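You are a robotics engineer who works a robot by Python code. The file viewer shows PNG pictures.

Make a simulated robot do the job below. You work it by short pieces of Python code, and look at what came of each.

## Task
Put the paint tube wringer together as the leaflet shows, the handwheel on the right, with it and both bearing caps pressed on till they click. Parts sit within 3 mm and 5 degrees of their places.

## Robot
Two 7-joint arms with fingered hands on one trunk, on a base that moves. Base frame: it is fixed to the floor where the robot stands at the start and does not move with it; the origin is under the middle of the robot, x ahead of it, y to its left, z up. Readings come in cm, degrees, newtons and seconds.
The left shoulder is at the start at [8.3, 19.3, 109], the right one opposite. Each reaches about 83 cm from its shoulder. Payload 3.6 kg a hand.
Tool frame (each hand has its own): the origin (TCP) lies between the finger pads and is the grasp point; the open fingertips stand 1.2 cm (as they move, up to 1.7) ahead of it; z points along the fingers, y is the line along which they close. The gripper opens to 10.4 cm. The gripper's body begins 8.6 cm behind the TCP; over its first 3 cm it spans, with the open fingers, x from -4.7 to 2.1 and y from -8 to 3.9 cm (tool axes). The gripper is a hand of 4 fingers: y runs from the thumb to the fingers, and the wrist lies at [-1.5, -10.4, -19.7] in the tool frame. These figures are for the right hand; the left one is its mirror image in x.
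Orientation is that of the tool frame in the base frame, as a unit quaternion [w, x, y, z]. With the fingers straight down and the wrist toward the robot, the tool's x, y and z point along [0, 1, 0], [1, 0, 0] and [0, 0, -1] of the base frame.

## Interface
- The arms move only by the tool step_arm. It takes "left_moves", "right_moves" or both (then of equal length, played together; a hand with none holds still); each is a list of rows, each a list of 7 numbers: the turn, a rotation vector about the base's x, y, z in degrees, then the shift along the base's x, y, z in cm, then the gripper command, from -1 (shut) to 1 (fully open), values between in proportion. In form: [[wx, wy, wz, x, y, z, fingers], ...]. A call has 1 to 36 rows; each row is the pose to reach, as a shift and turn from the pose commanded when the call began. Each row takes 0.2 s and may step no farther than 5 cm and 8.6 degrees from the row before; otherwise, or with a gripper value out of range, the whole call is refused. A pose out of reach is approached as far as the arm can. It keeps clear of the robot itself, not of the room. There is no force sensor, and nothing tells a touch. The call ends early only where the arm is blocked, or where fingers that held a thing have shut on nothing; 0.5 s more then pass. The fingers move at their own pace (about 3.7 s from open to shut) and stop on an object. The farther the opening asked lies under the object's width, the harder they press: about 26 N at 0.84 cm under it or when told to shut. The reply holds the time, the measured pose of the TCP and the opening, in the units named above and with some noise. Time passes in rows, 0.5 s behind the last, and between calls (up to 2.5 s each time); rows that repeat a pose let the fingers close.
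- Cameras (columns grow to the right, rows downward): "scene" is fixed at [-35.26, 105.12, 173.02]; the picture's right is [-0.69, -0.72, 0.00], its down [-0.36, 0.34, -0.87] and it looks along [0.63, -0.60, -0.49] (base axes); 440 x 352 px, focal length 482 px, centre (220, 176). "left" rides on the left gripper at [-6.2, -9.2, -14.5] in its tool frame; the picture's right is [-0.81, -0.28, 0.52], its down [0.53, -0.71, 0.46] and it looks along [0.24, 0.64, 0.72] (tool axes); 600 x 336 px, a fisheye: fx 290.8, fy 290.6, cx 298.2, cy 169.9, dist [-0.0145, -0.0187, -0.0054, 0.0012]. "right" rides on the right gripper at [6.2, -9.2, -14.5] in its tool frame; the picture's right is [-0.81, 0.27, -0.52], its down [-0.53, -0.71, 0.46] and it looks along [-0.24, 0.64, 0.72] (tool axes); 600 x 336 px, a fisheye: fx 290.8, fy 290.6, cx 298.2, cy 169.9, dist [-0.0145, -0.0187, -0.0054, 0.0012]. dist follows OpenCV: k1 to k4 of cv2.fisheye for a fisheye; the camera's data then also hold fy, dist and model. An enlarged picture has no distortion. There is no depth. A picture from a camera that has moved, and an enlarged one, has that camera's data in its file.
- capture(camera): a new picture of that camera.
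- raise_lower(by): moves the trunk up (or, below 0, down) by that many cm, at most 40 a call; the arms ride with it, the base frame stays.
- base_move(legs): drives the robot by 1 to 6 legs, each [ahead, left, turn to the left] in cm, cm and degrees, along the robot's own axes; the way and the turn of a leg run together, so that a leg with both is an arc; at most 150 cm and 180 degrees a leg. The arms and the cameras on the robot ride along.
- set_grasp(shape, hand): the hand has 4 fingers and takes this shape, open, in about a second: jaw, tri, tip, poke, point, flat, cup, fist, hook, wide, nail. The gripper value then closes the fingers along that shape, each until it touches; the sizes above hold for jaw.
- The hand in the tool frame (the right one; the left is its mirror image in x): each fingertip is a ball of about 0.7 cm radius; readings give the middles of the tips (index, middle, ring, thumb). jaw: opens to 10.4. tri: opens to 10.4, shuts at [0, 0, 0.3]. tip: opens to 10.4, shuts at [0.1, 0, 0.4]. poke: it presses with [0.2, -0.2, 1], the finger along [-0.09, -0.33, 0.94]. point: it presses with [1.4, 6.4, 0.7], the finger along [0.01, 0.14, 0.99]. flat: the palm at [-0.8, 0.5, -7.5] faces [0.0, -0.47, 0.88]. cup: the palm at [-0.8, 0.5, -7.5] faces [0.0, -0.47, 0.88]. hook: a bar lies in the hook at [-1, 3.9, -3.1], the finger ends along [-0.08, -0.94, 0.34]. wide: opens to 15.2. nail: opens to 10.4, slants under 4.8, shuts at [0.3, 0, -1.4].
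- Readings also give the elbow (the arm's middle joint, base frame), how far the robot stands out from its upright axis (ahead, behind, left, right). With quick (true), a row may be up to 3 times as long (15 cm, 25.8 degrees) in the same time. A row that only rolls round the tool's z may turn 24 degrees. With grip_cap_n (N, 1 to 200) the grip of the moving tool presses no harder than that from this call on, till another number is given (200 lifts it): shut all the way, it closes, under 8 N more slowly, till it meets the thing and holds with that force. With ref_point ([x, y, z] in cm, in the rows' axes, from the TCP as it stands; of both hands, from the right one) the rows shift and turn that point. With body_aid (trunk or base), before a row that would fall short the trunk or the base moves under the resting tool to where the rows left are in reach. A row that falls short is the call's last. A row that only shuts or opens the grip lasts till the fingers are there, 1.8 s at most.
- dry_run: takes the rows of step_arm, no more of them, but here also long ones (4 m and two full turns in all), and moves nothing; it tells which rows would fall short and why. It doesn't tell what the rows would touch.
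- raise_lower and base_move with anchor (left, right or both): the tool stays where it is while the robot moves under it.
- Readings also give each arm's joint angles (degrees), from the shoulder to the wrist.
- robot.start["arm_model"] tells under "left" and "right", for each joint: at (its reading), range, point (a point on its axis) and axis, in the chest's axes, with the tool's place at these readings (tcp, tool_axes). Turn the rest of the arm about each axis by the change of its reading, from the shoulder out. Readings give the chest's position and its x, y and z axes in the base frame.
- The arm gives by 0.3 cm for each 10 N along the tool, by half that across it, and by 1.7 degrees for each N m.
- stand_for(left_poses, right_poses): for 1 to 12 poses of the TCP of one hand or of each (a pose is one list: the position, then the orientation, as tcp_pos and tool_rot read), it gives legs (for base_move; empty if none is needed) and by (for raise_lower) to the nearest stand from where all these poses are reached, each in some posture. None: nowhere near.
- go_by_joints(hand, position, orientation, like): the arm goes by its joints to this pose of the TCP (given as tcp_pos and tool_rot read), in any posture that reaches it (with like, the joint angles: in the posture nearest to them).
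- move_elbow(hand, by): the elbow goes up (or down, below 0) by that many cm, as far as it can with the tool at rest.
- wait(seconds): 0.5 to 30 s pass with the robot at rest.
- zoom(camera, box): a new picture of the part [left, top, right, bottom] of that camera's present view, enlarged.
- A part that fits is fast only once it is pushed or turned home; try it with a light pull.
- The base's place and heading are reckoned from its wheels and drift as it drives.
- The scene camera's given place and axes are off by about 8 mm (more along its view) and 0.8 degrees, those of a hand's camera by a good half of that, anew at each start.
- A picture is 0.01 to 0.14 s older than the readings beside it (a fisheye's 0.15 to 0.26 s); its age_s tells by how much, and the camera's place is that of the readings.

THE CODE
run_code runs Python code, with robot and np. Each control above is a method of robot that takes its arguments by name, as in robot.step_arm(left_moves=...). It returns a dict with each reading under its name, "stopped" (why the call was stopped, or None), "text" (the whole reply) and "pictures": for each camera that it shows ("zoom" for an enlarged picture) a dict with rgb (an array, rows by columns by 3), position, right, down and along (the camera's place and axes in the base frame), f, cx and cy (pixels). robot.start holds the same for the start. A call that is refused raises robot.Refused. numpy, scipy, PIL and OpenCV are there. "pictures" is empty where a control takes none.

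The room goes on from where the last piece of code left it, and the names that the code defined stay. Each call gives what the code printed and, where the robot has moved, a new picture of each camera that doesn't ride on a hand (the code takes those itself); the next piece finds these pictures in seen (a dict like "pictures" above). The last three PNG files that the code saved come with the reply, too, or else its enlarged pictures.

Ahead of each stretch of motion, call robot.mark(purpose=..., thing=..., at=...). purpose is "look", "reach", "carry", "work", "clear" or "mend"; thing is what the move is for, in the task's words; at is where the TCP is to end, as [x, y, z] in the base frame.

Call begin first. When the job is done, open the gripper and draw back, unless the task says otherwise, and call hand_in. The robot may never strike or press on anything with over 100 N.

Request:
begin()

```text
The code runs in /workdir/runs/start0.
clock: 0.0
left_tcp_pos: [39.48, 39.51, 110.77]
left_tool_rot: [0.0, 0.707, 0.707, 0.0]
left_gripper_width: 10.35
left_shape: jaw
left_fingertips: [[-0.57, 5.8, 0.33], [1.03, 5.9, 0.42], [2.87, 6.0, 0.0], [0.02, -5.91, 0.2]]
left_joint angles: [39.5, 88.7, 40.4, 115.9, 93.3, -99.3, 25.4]
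left_elbow: [10.39, 50.62, 110.26]
right_tcp_pos: [35.44, -1.09, 103.98]
right_tool_rot: [0.0, 0.707, 0.707, 0.001]
right_gripper_width: 10.39
right_shape: jaw
right_fingertips: [[0.65, 5.8, 0.35], [-1.11, 5.91, 0.44], [-2.76, 5.8, -0.02], [-0.01, -5.91, 0.19]]
right_joint angles: [137.8, 21.5, -66.3, 136.3, -94.4, 115.2, -70.5]
right_elbow: [36.95, -28.25, 117.65]
trunk travel left (down, up): [-32.1, 21.5]
robot x, y, heading: [-0.18, -0.15, 0.1]
stands out: [47.1, 28.0, 56.8, 35.5]
chest position: [6.62, -0.0, 110.07]
chest axes: [[0.8367, 0.0, -0.5477], [0.0, 1.0, 0.0], [0.5477, 0.0, 0.8367]]
at 0 s; pictures: scene
```

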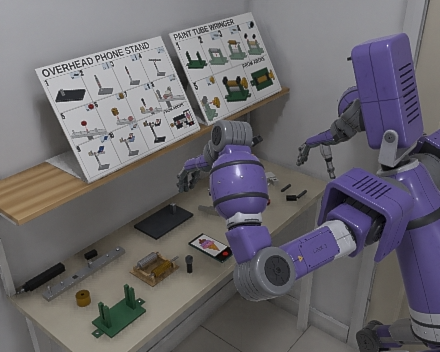

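```python
from PIL import Image
import json
def save(p,name,scale=1):
    im=Image.fromarray(np.asarray(p['rgb']).astype('uint8'))
    if scale!=1: im=im.resize((int(im.width*scale),int(im.height*scale)),Image.LANCZOS)
    im.save(name)
print({k:(v if k not in('pictures','text') else '...') for k,v in robot.start.items()})
r=robot.zoom(camera='scene',box=[160,5,290,130]); p=r['pictures']['zoom']; print(p['rgb'].shape,{k:v for k,v in p.items() if k!='rgb'}); save(p,'z1.png',2)
r=robot.zoom(camera='scene',box=[0,190,240,352]); p=r['pictures']['zoom']; save(p,'z2.png',2)
r=robot.zoom(camera='scene',box=[180,120,340,260]); p=r['pictures']['zoom']; save(p,'z3.png',2)
```

```text
{'stopped': None, 'text': '...', 'clock': 0.0, 'left_tcp_pos': [39.48, 39.51, 110.77], 'left_tool_rot': [0.0, 0.707, 0.707, 0.0], 'left_gripper_width': 10.35, 'left_shape': 'jaw', 'left_fingertips': [[-0.57, 5.8, 0.33], [1.03, 5.9, 0.42], [2.87, 6.0, 0.0], [0.02, -5.91, 0.2]], 'left_joint angles': [39.5, 88.7, 40.4, 115.9, 93.3, -99.3, 25.4], 'left_elbow': [10.39, 50.62, 110.26], 'right_tcp_pos': [35.44, -1.09, 103.98], 'right_tool_rot': [0.0, 0.707, 0.707, 0.001], 'right_gripper_width': 10.39, 'right_shape': 'jaw', 'right_fingertips': [[0.65, 5.8, 0.35], [-1.11, 5.91, 0.44], [-2.76, 5.8, -0.02], [-0.01, -5.91, 0.19]], 'right_joint angles': [137.8, 21.5, -66.3, 136.3, -94.4, 115.2, -70.5], 'right_elbow': [36.95, -28.25, 117.65], 'trunk travel left (down, up)': [-32.1, 21.5], 'robot x, y, heading': [-0.18, -0.15, 0.1], 'stands out': [47.1, 28.0, 56.8, 35.5], 'chest position': [6.62, -0.0, 110.07], 'chest axes': [[0.8367, 0.0, -0.5477], [0.0, 1.0, 0.0], [0.5477, 0.0, 0.8367]], 'pictures': '...', 'arm_model': {'left': {'at': [39.52, 88.68, 40.45, 115.9, 93.27, -99.26, 25.39], 'range': [[-66.0, 170.0], [-23.0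, 147.0], [-147.0, 147.0], [2.0, 144.0], [-164.0, 164.0], [-115.0, 115.0], [-172.0, 172.0]], 'point': [[2.0, 12.46, 0.0], [2.0, 19.26, 0.0], [2.14, 28.62, -0.17], [2.97, 50.5, 2.32], [4.61, 49.24, 11.76], [7.56, 40.95, 29.25], [12.74, 40.95, 27.39]], 'axis': [[0.0, -1.0, 0.0], [0.7715, 0.0, 0.6363], [-0.0147, -0.9997, 0.0178], [0.9846, -0.0176, -0.1742], [-0.1505, 0.4232, -0.8935], [-0.1453, -0.9034, -0.4034], [-0.9409, 0.0001, 0.3387]], 'slides': [False, False, False, False, False, False, False], 'tcp': [27.1, 39.45, 18.47], 'tool_axes': [[0.0001, 1.0, 0.0], [0.8368, -0.0001, 0.5476], [0.5476, -0.0001, -0.8368]]}, 'right': {'at': [137.83, 21.46, -66.34, 136.26, -94.37, 115.16, -70.53], 'range': [[-66.0, 170.0], [-23.0, 147.0], [-147.0, 147.0], [2.0, 144.0], [-164.0, 164.0], [-115.0, 115.0], [-172.0, 172.0]], 'point': [[2.0, -12.46, 0.0], [2.0, -19.26, 0.0], [7.85, -22.68, 6.46], [21.28, -28.19, 23.03], [17.77, -19.26, 24.22], [7.94, -2.54, 21.47], [13.12, -2.55, 19.61]], 'axis': [[0.0, -1.0, 0.0], [0.7411, 0.0, -0.6714], [0.6248, -0.3658, 0.6898], [-0.7774, -0.3736, 0.5061], [-0.5016, 0.8537, -0.1403], [-0.3193, -0.3335, -0.887], [0.941, -0.0009, -0.3385]], 'slides': [False, False, False, False, False, False, False], 'tcp': [27.49, -1.06, 10.69], 'tool_axes': [[0.0008, 1.0, -0.0004], [0.8366, -0.0004, 0.5478], [0.5478, -0.0007, -0.8366]]}}}
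(352, 440, 3) {'position': array([-35.26, 105.12, 173.02]), 'right': array([-0.6913, -0.7226,  0.    ]), 'down': array([-0.3556,  0.3402, -0.8705]), 'along': array([ 0.629 , -0.6018, -0.4921]), 'f': 1357.1, 'cx': 205.9, 'cy': 481.5, 'age_s': 0.061}
at 0 s; pictures: z1.png, z2.png, z3.png
```

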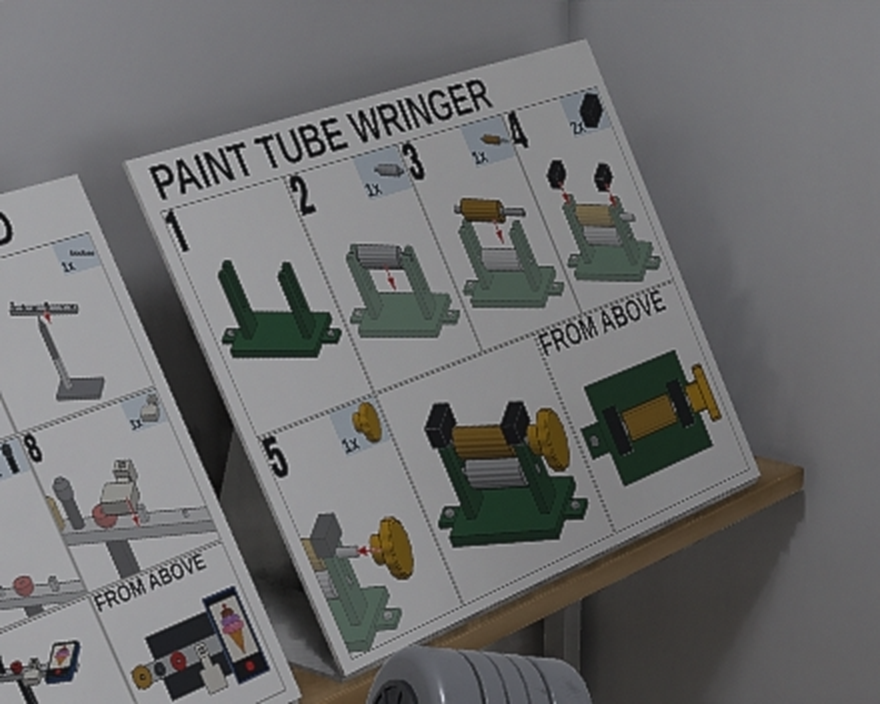

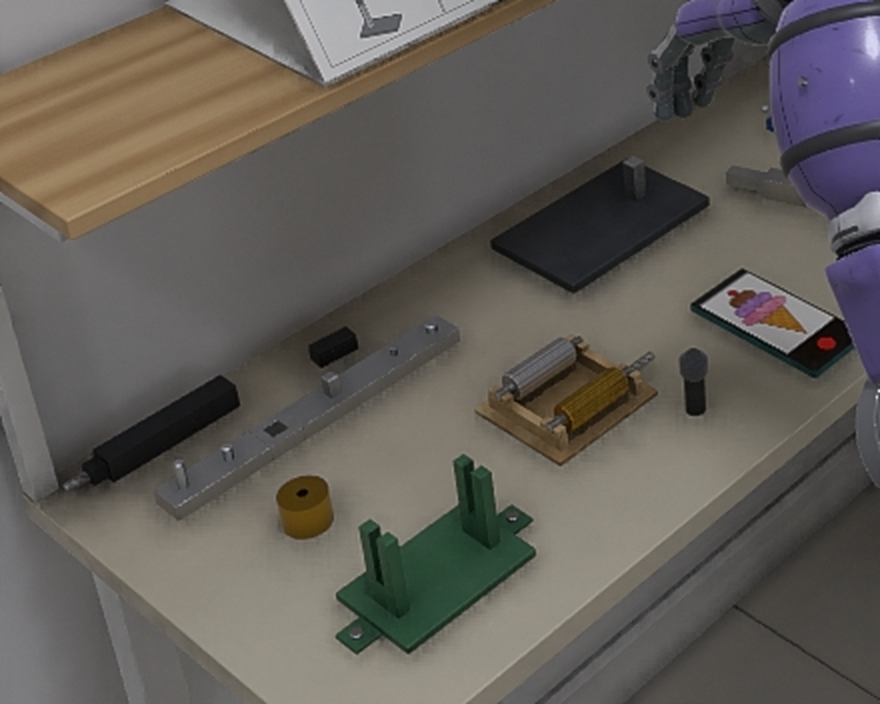

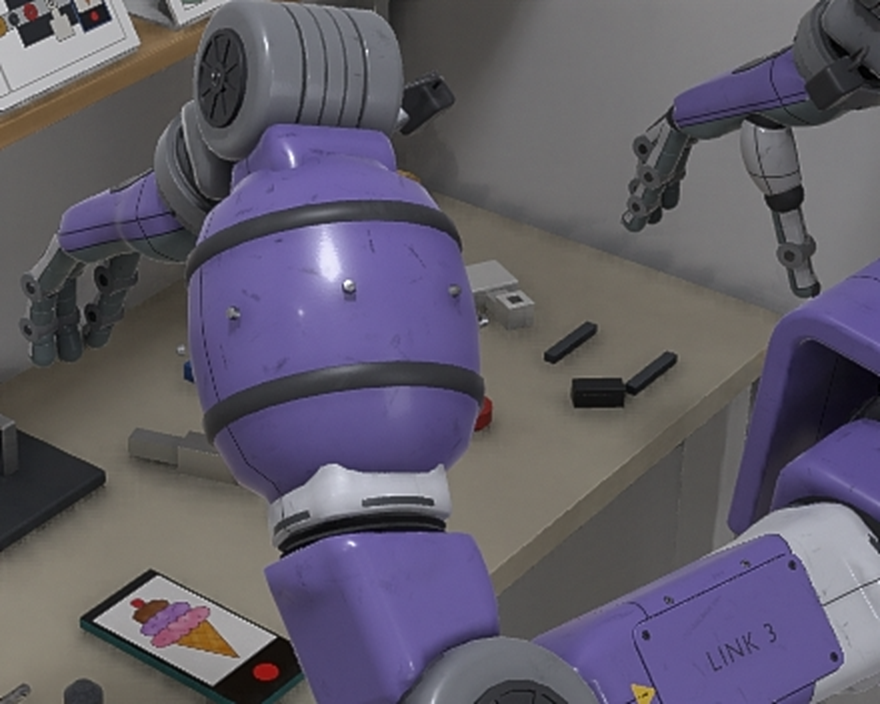

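```python
L0=robot.capture(camera='left')['pictures']['left']; R0=robot.capture(camera='right')['pictures']['right']
save(L0,'l.png',2); save(R0,'r.png',2)
print({k:v for k,v in L0.items() if k!='rgb'})
print({k:v for k,v in R0.items() if k!='rgb'})
S0=robot.capture(camera='scene')['pictures']['scene']; save(S0,'s.png',3)
```

```text
{'position': array([ 30.27,  33.23, 125.2 ]), 'right': array([-0.2749, -0.8107, -0.5169]), 'down': array([-0.714 ,  0.5322, -0.4549]), 'along': array([ 0.644 ,  0.2439, -0.7251]), 'f': 290.8, 'cx': 298.2, 'cy': 169.9, 'fy': 290.6, 'dist': array([-0.0145, -0.0187, -0.0054,  0.0012]), 'model': 'fisheye', 'age_s': 0.204}
{'position': array([ 26.39,   5.18, 118.56]), 'right': array([ 0.2746, -0.8101,  0.518 ]), 'down': array([-0.7144, -0.5325, -0.454 ]), 'along': array([ 0.6436, -0.2454, -0.725 ]), 'f': 290.8, 'cx': 298.2, 'cy': 169.9, 'fy': 290.6, 'dist': array([-0.0145, -0.0187, -0.0054,  0.0012]), 'model': 'fisheye', 'age_s': 0.239}
at 0 s; pictures: l.png, r.png, s.png
```

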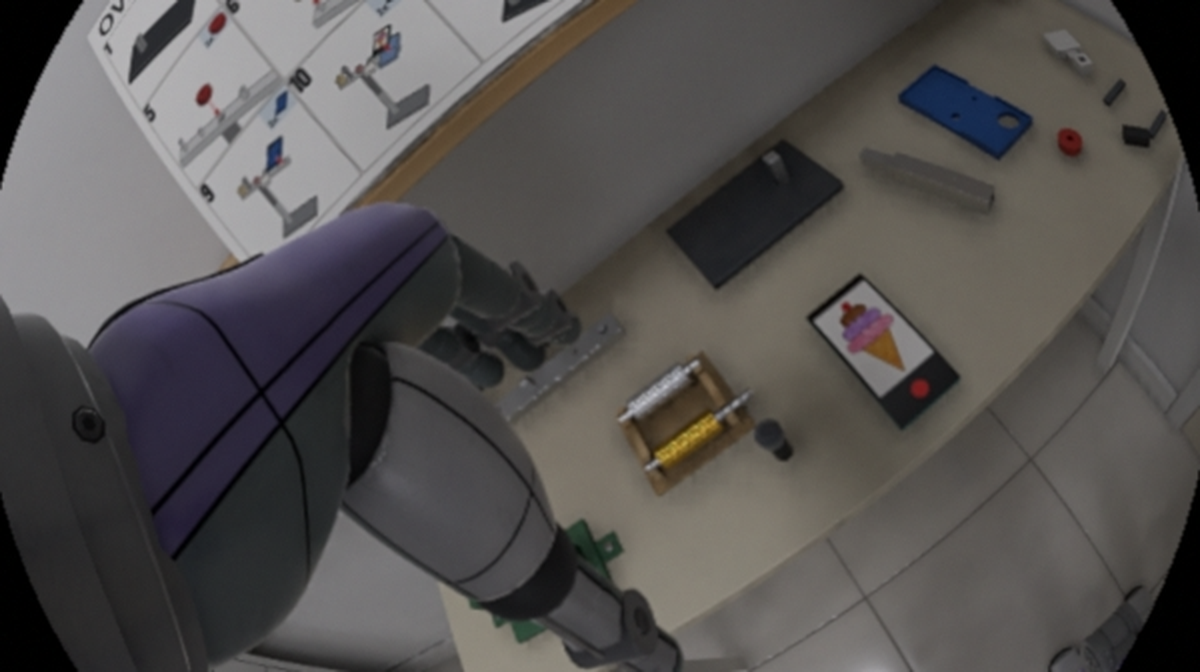

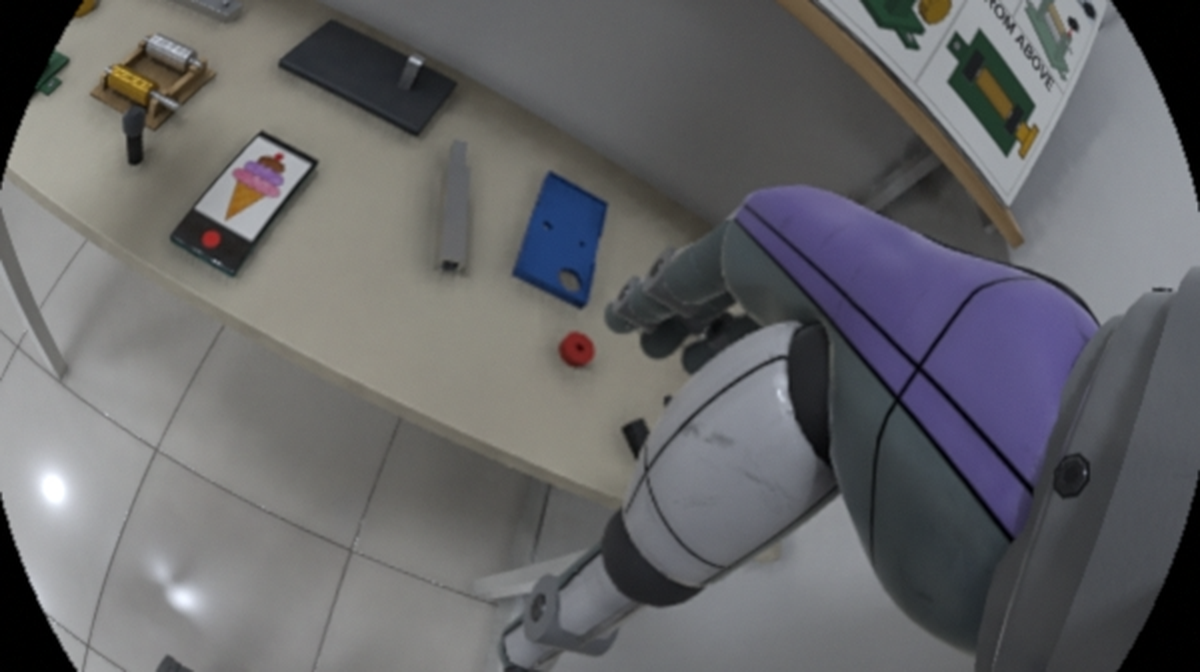

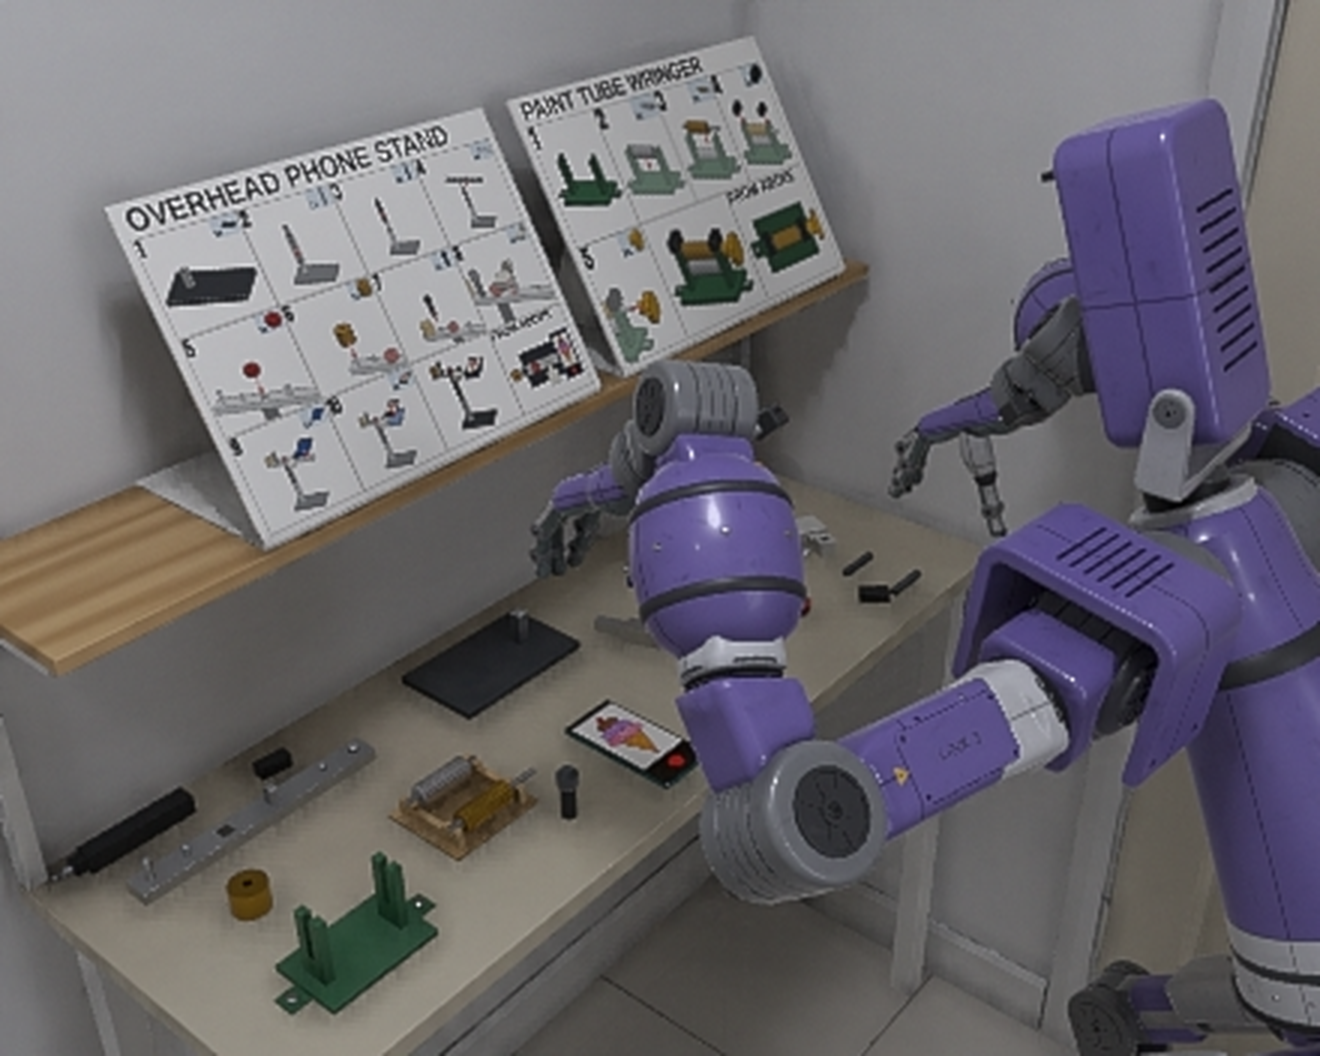

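```python
def Z(cam,box,name=None,scale=2):
    p=robot.zoom(camera=cam,box=[float(b) for b in box])['pictures']['zoom']
    if name: save(p,name,scale)
    return p
def Zavg(cam,box,n=6,name=None,scale=2):
    ps=[Z(cam,box) for i in range(n)]
    p=dict(ps[0]); p['rgb']=np.mean([q['rgb'].astype(float) for q in ps],0)
    for k in('position','right','down','along'): p[k]=np.mean([q[k] for q in ps],0)
    if name: save(p,name,scale)
    return p
a=Zavg('scene',[215,15,275,63],4,'z1.png',2.5)
a=Zavg('scene',[215,62,280,114],4,'z2.png',2.5)
a=Zavg('scene',[185,70,245,122],4,'z3.png',2.5)
```

```text
at 0 s; pictures: z1.png, z2.png, z3.png
```

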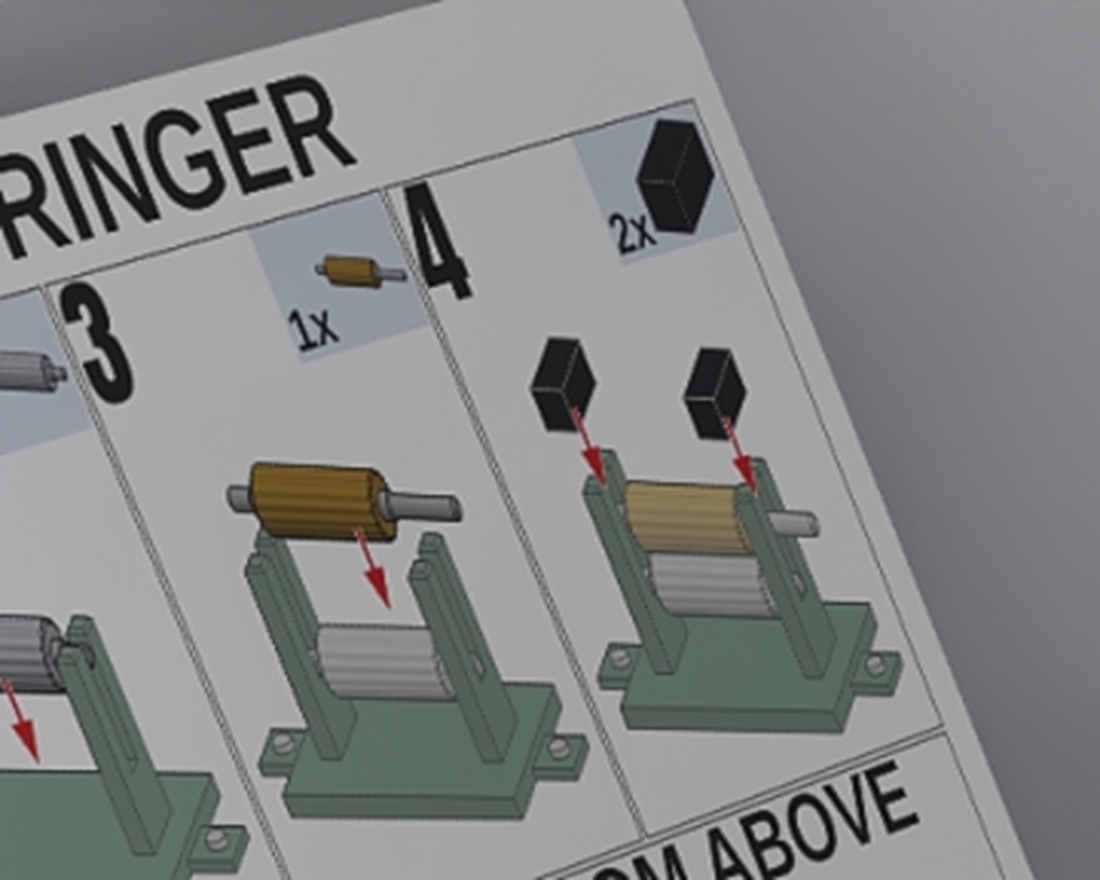

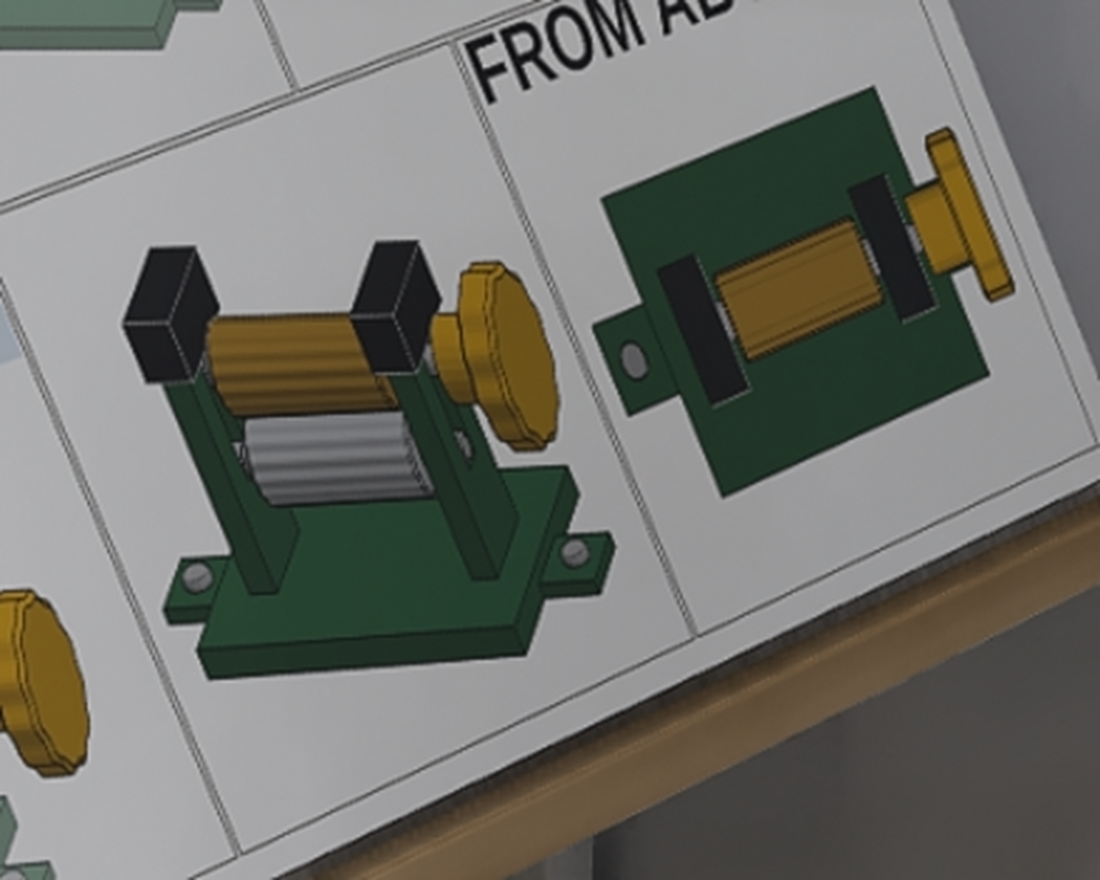

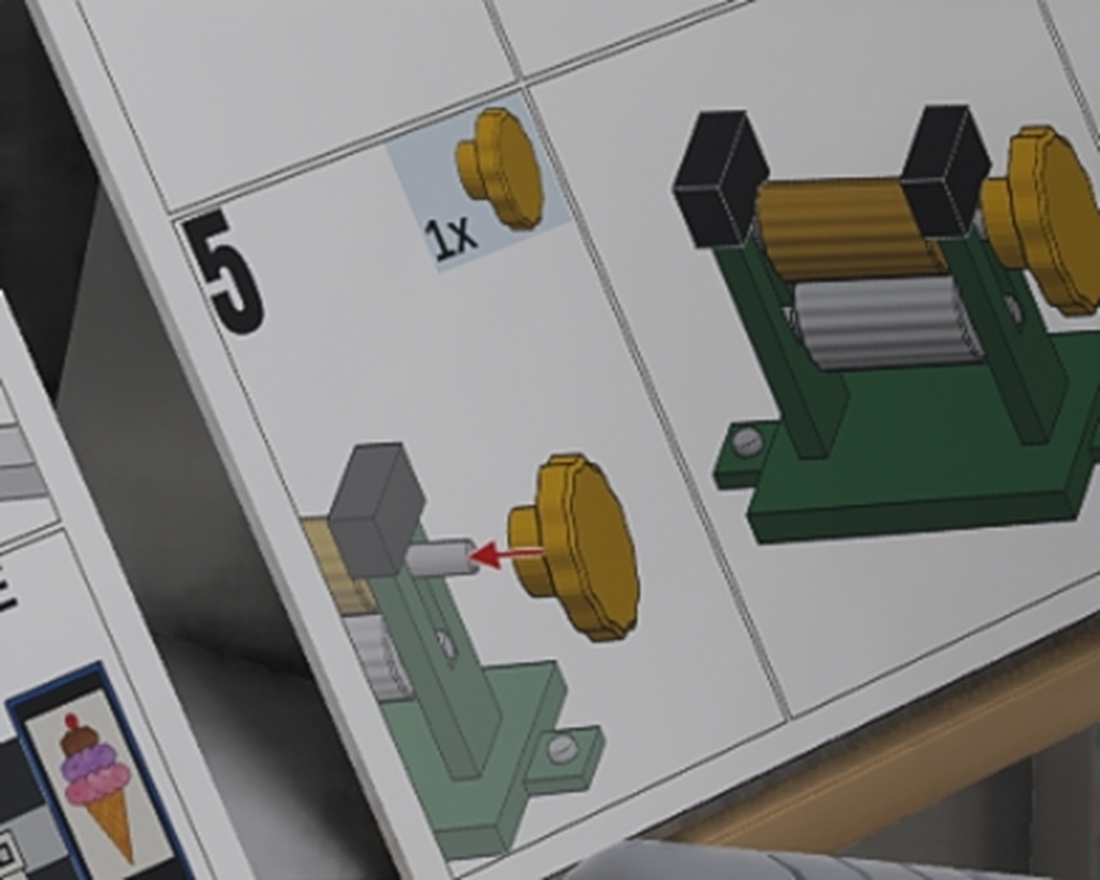

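```python
Sf=Zavg('scene',[83,279,153,341],6,'z1.png',2.5)
Sr=Zavg('scene',[122,240,192,296],6,'z2.png',2.5)
Sc=Zavg('scene',[65,232,125,280],6,'z3.png',2.5)
```

```text
at 0 s; pictures: z1.png, z2.png, z3.png
```

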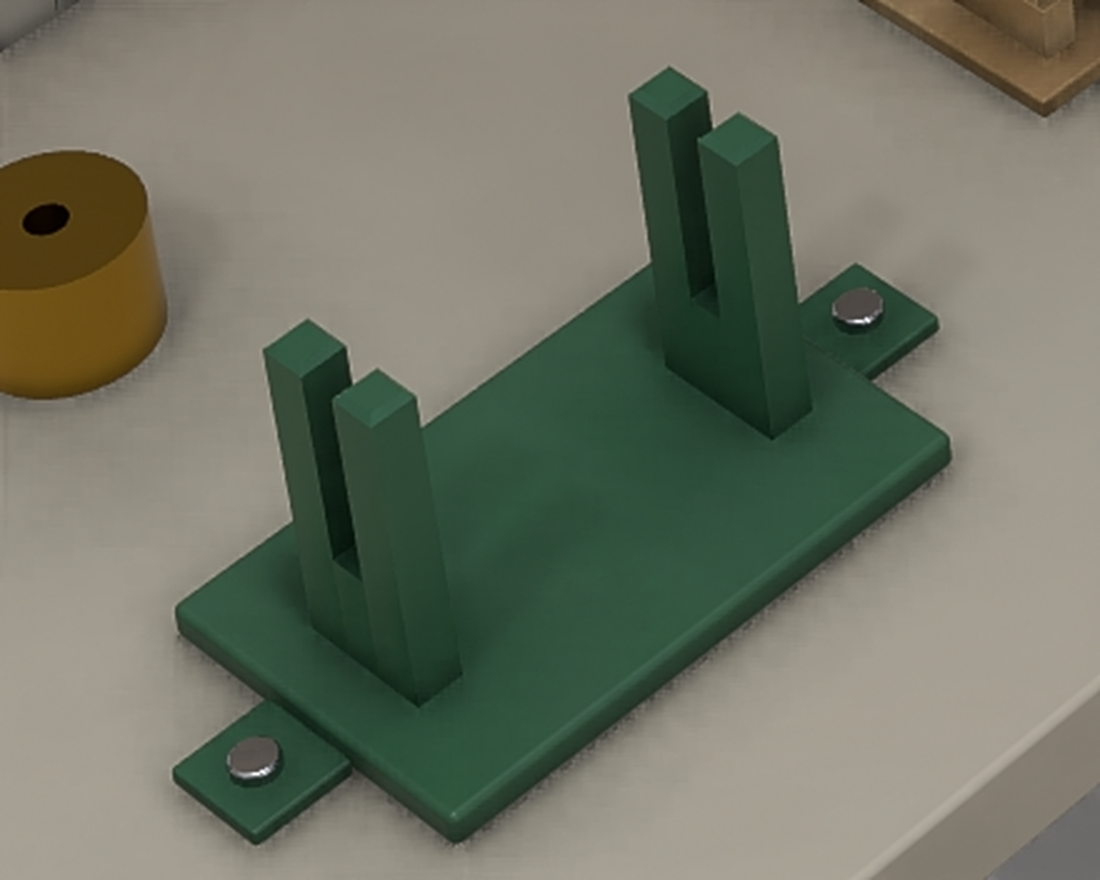

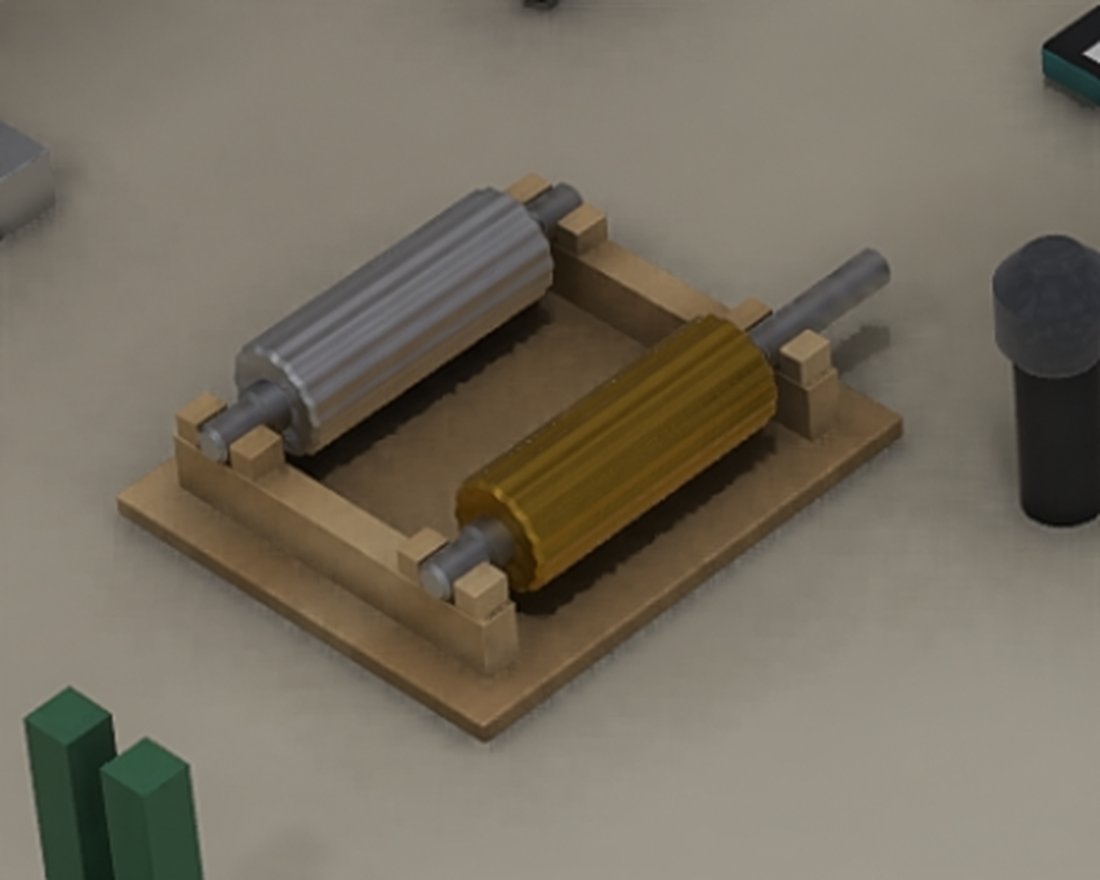

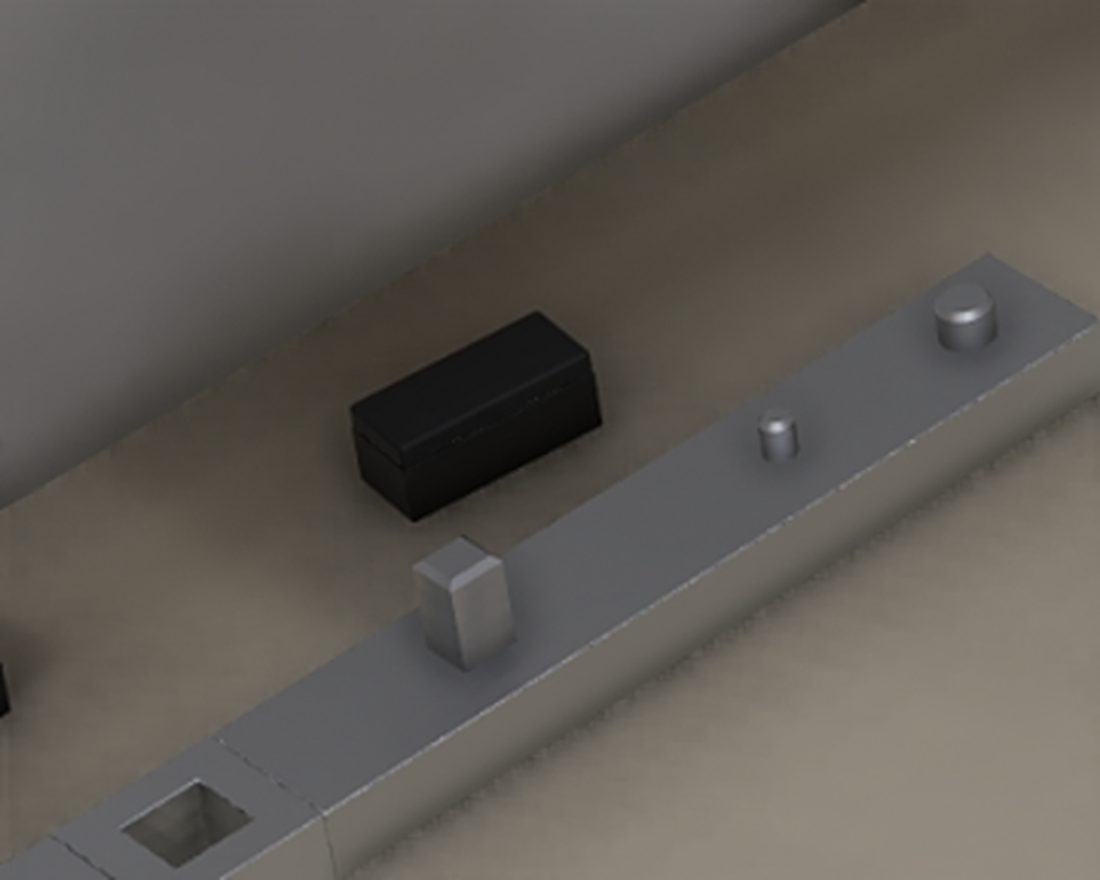

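```python
Sw=Zavg('scene',[235,135,295,183],6,'z1.png',2.5)
Sc2=Zavg('scene',[260,165,320,213],6,'z2.png',2.5)
Lw=Zavg('left',[460,0,600,80],6,'z3.png',2)
```

```text
at 0 s; pictures: z1.png, z2.png, z3.png
```

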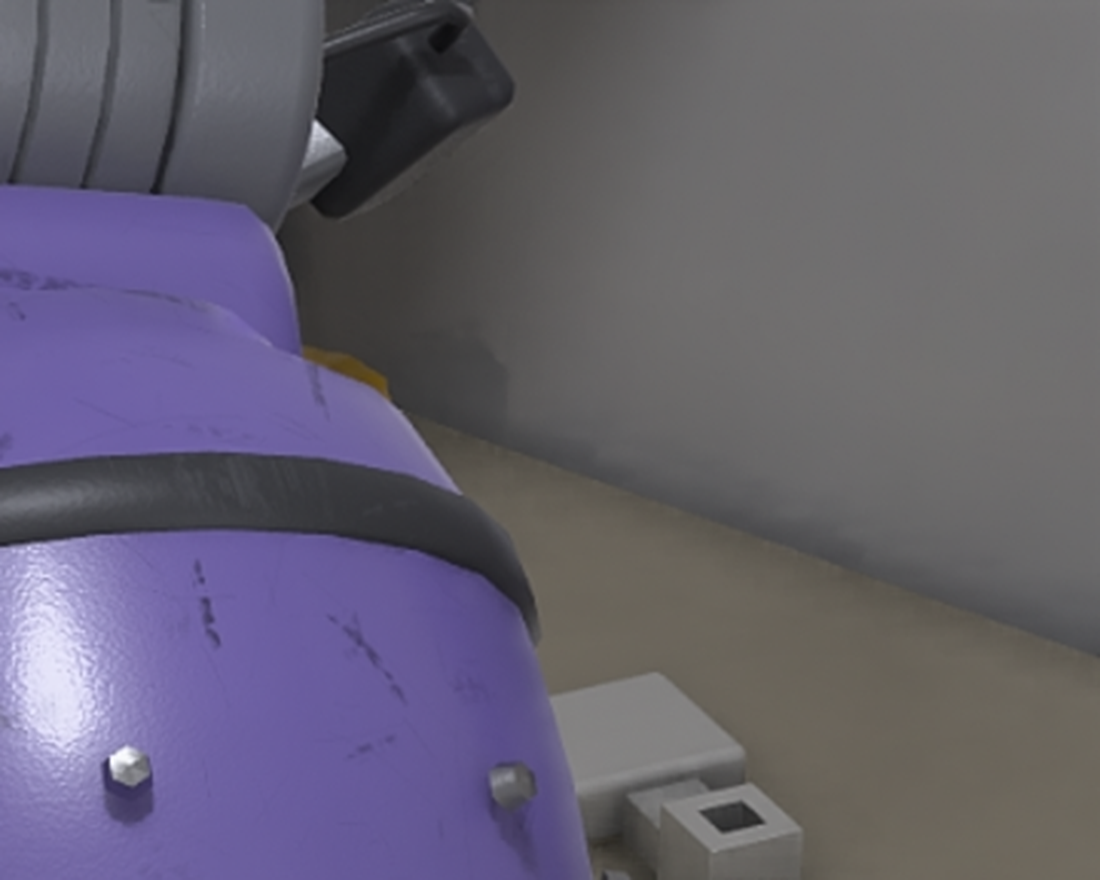

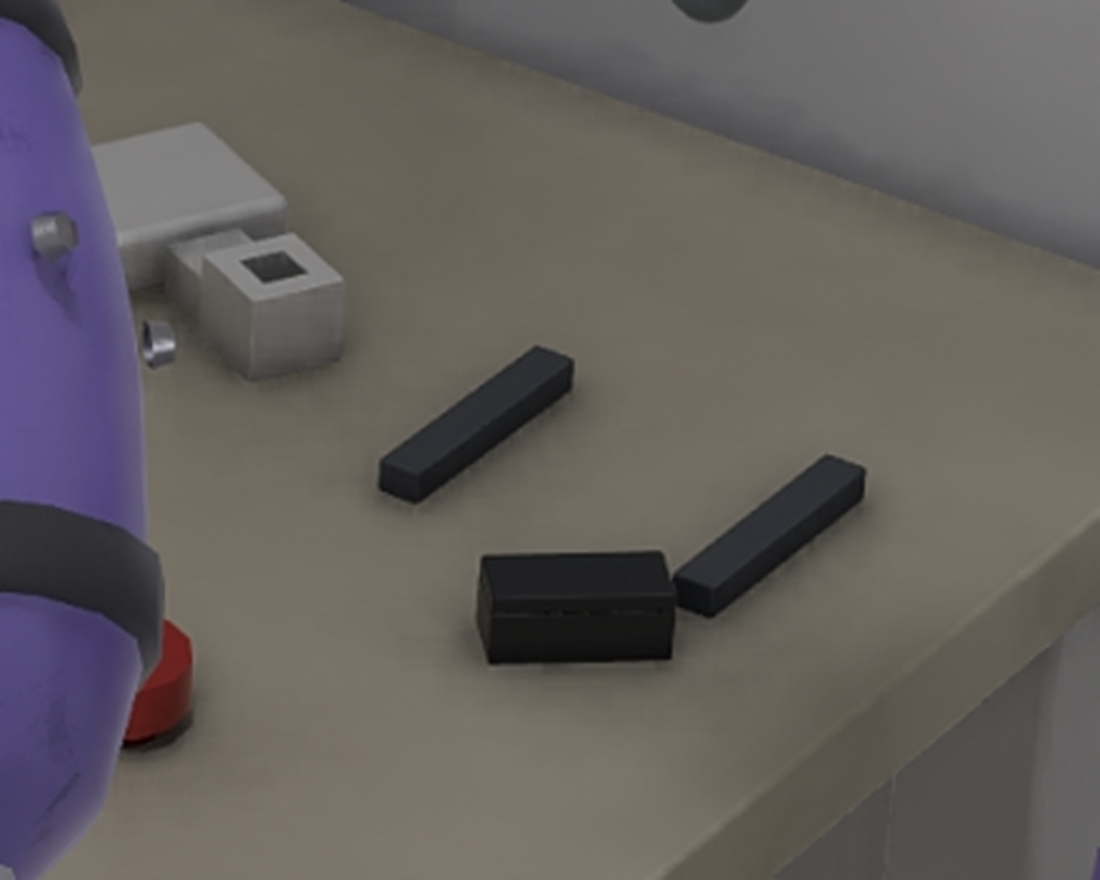

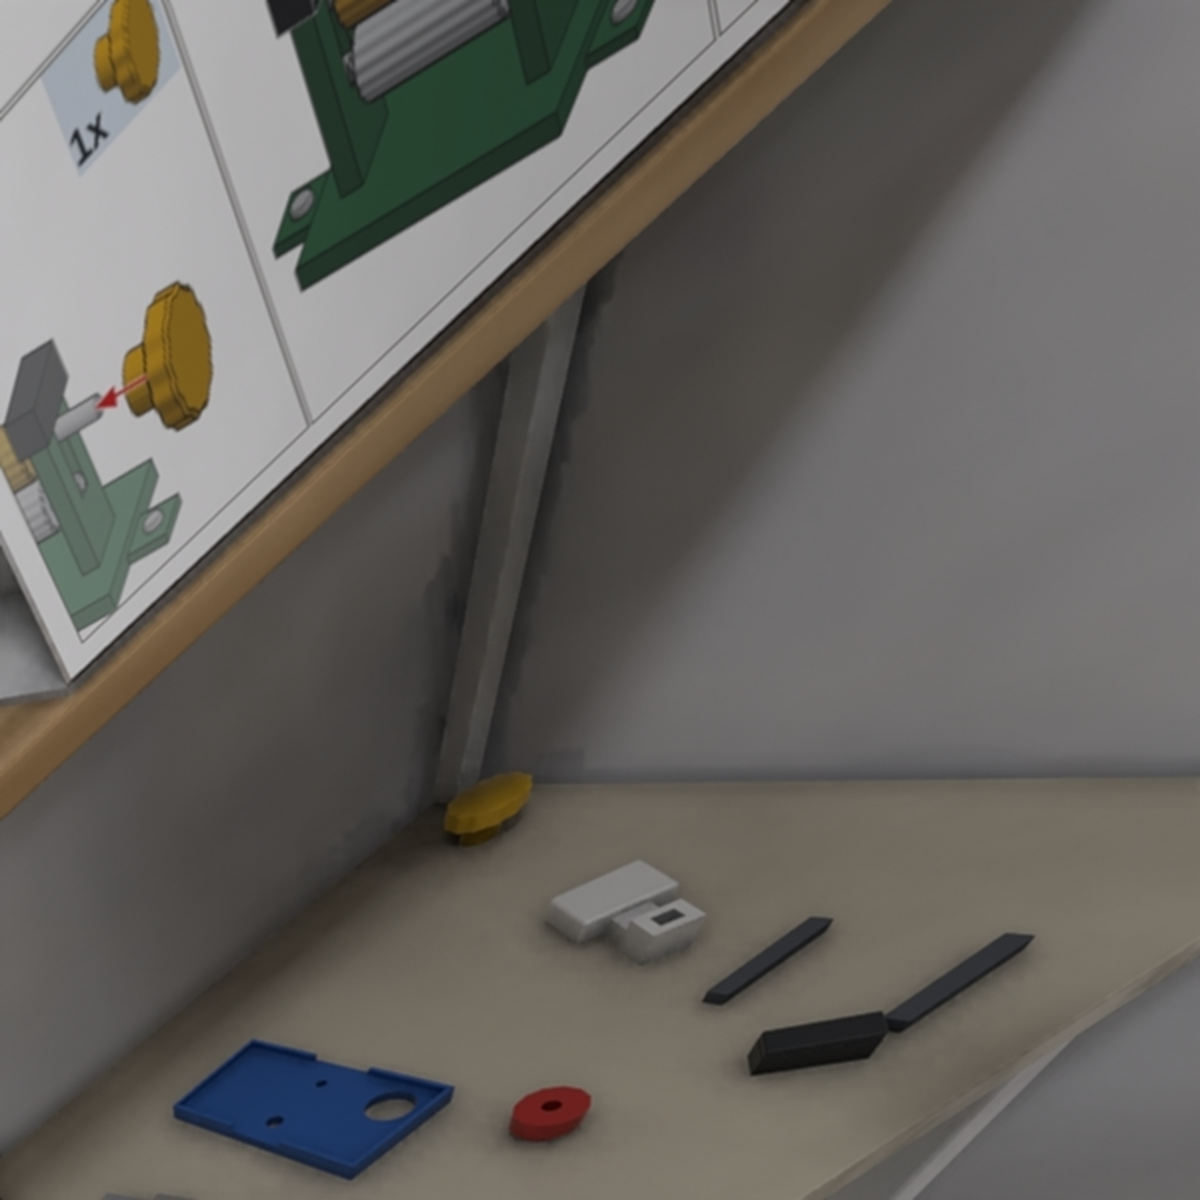

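```python
import cv2
from scipy.spatial.transform import Rotation as Rot
from scipy.optimize import least_squares
np.set_printoptions(precision=3,suppress=True,linewidth=150)
def info(p): return {k:v for k,v in p.items() if k!='rgb'}
def ray(p,u,v,s=1):
    # u,v in saved picture with scale s
    u=(u+0.5)/s-0.5; v=(v+0.5)/s-0.5
    if p.get('model')=='fisheye':
        K=np.array([[p['f'],0,p['cx']],[0,p['fy'],p['cy']],[0,0,1]])
        xy=cv2.fisheye.undistortPoints(np.array([[[u,v]]],float),K,np.array(p['dist']))[0,0]
    else: xy=np.array([(u-p['cx'])/p['f'],(v-p['cy'])/p.get('fy',p['f'])])
    d=xy[0]*np.array(p['right'])+xy[1]*np.array(p['down'])+np.array(p['along'])
    return np.array(p['position'],float),d/np.linalg.norm(d)
def proj(p,X,s=1):
    X=np.atleast_2d(X)-p['position']
    c=np.stack([X@p['right'],X@p['down'],X@p['along']],1)
    if p.get('model')=='fisheye':
        r=np.hypot(c[:,0],c[:,1]); th=np.arctan2(r,c[:,2]); k=p['dist']
        td=th*(1+k[0]*th**2+k[1]*th**4+k[2]*th**6+k[3]*th**8)
        uv=np.stack([p['f']*td*c[:,0]/r+p['cx'],p['fy']*td*c[:,1]/r+p['cy']],1)
    else:
        uv=np.stack([p['f']*c[:,0]/c[:,2]+p['cx'],p.get('fy',p['f'])*c[:,1]/c[:,2]+p['cy']],1)
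    return (uv+0.5)*s-0.5
def onz(p,u,v,z,s=1):
    o,d=ray(p,u,v,s); return o+d*(z-o[2])/d[2]
def tri(rs):
    A=np.zeros((3,3));b=np.zeros(3)
    for o,d in rs:
        M=np.eye(3)-np.outer(d,d);A+=M;b+=M@o
    X=np.linalg.solve(A,b)
    return X,[float(np.linalg.norm(np.cross(X-o,d))) for o,d in rs]
print(info(Lw),Lw['rgb'].shape)
Lr=Zavg('left',[300,160,400,260],6,'z1.png',2); print(info(Lr))
Rr=Zavg('right',[10,0,120,90],6,'z2.png',2); print(info(Rr))
Lf=Zavg('left',[220,240,320,336],6,'z3.png',2); print(info(Lf))
```

```text
{'position': array([ 30.27,  33.23, 125.2 ]), 'right': array([-0.275, -0.811, -0.517]), 'down': array([-0.714,  0.532, -0.455]), 'along': array([ 0.644,  0.244, -0.725]), 'f': 337.0, 'cx': -122.8, 'cy': 722.5, 'age_s': 0.204} (600, 600, 3)
{'position': array([ 30.27,  33.23, 125.2 ]), 'right': array([-0.275, -0.811, -0.517]), 'down': array([-0.714,  0.532, -0.455]), 'along': array([ 0.644,  0.244, -0.725]), 'f': 1604.8, 'cx': -10.0, 'cy': 58.7, 'age_s': 0.204}
{'position': array([ 26.39,   5.18, 118.56]), 'right': array([ 0.275, -0.81 ,  0.518]), 'down': array([-0.714, -0.532, -0.454]), 'along': array([ 0.644, -0.245, -0.725]), 'f': 330.8, 'cx': 709.2, 'cy': 709.2, 'age_s': 0.239}
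{'position': array([ 30.27,  33.23, 125.2 ]), 'right': array([-0.275, -0.811, -0.517]), 'down': array([-0.714,  0.532, -0.455]), 'along': array([ 0.644,  0.244, -0.725]), 'f': 1417.6, 'cx': 463.2, 'cy': -350.2, 'age_s': 0.204}
at 0 s; pictures: z1.png, z2.png, z3.png
```

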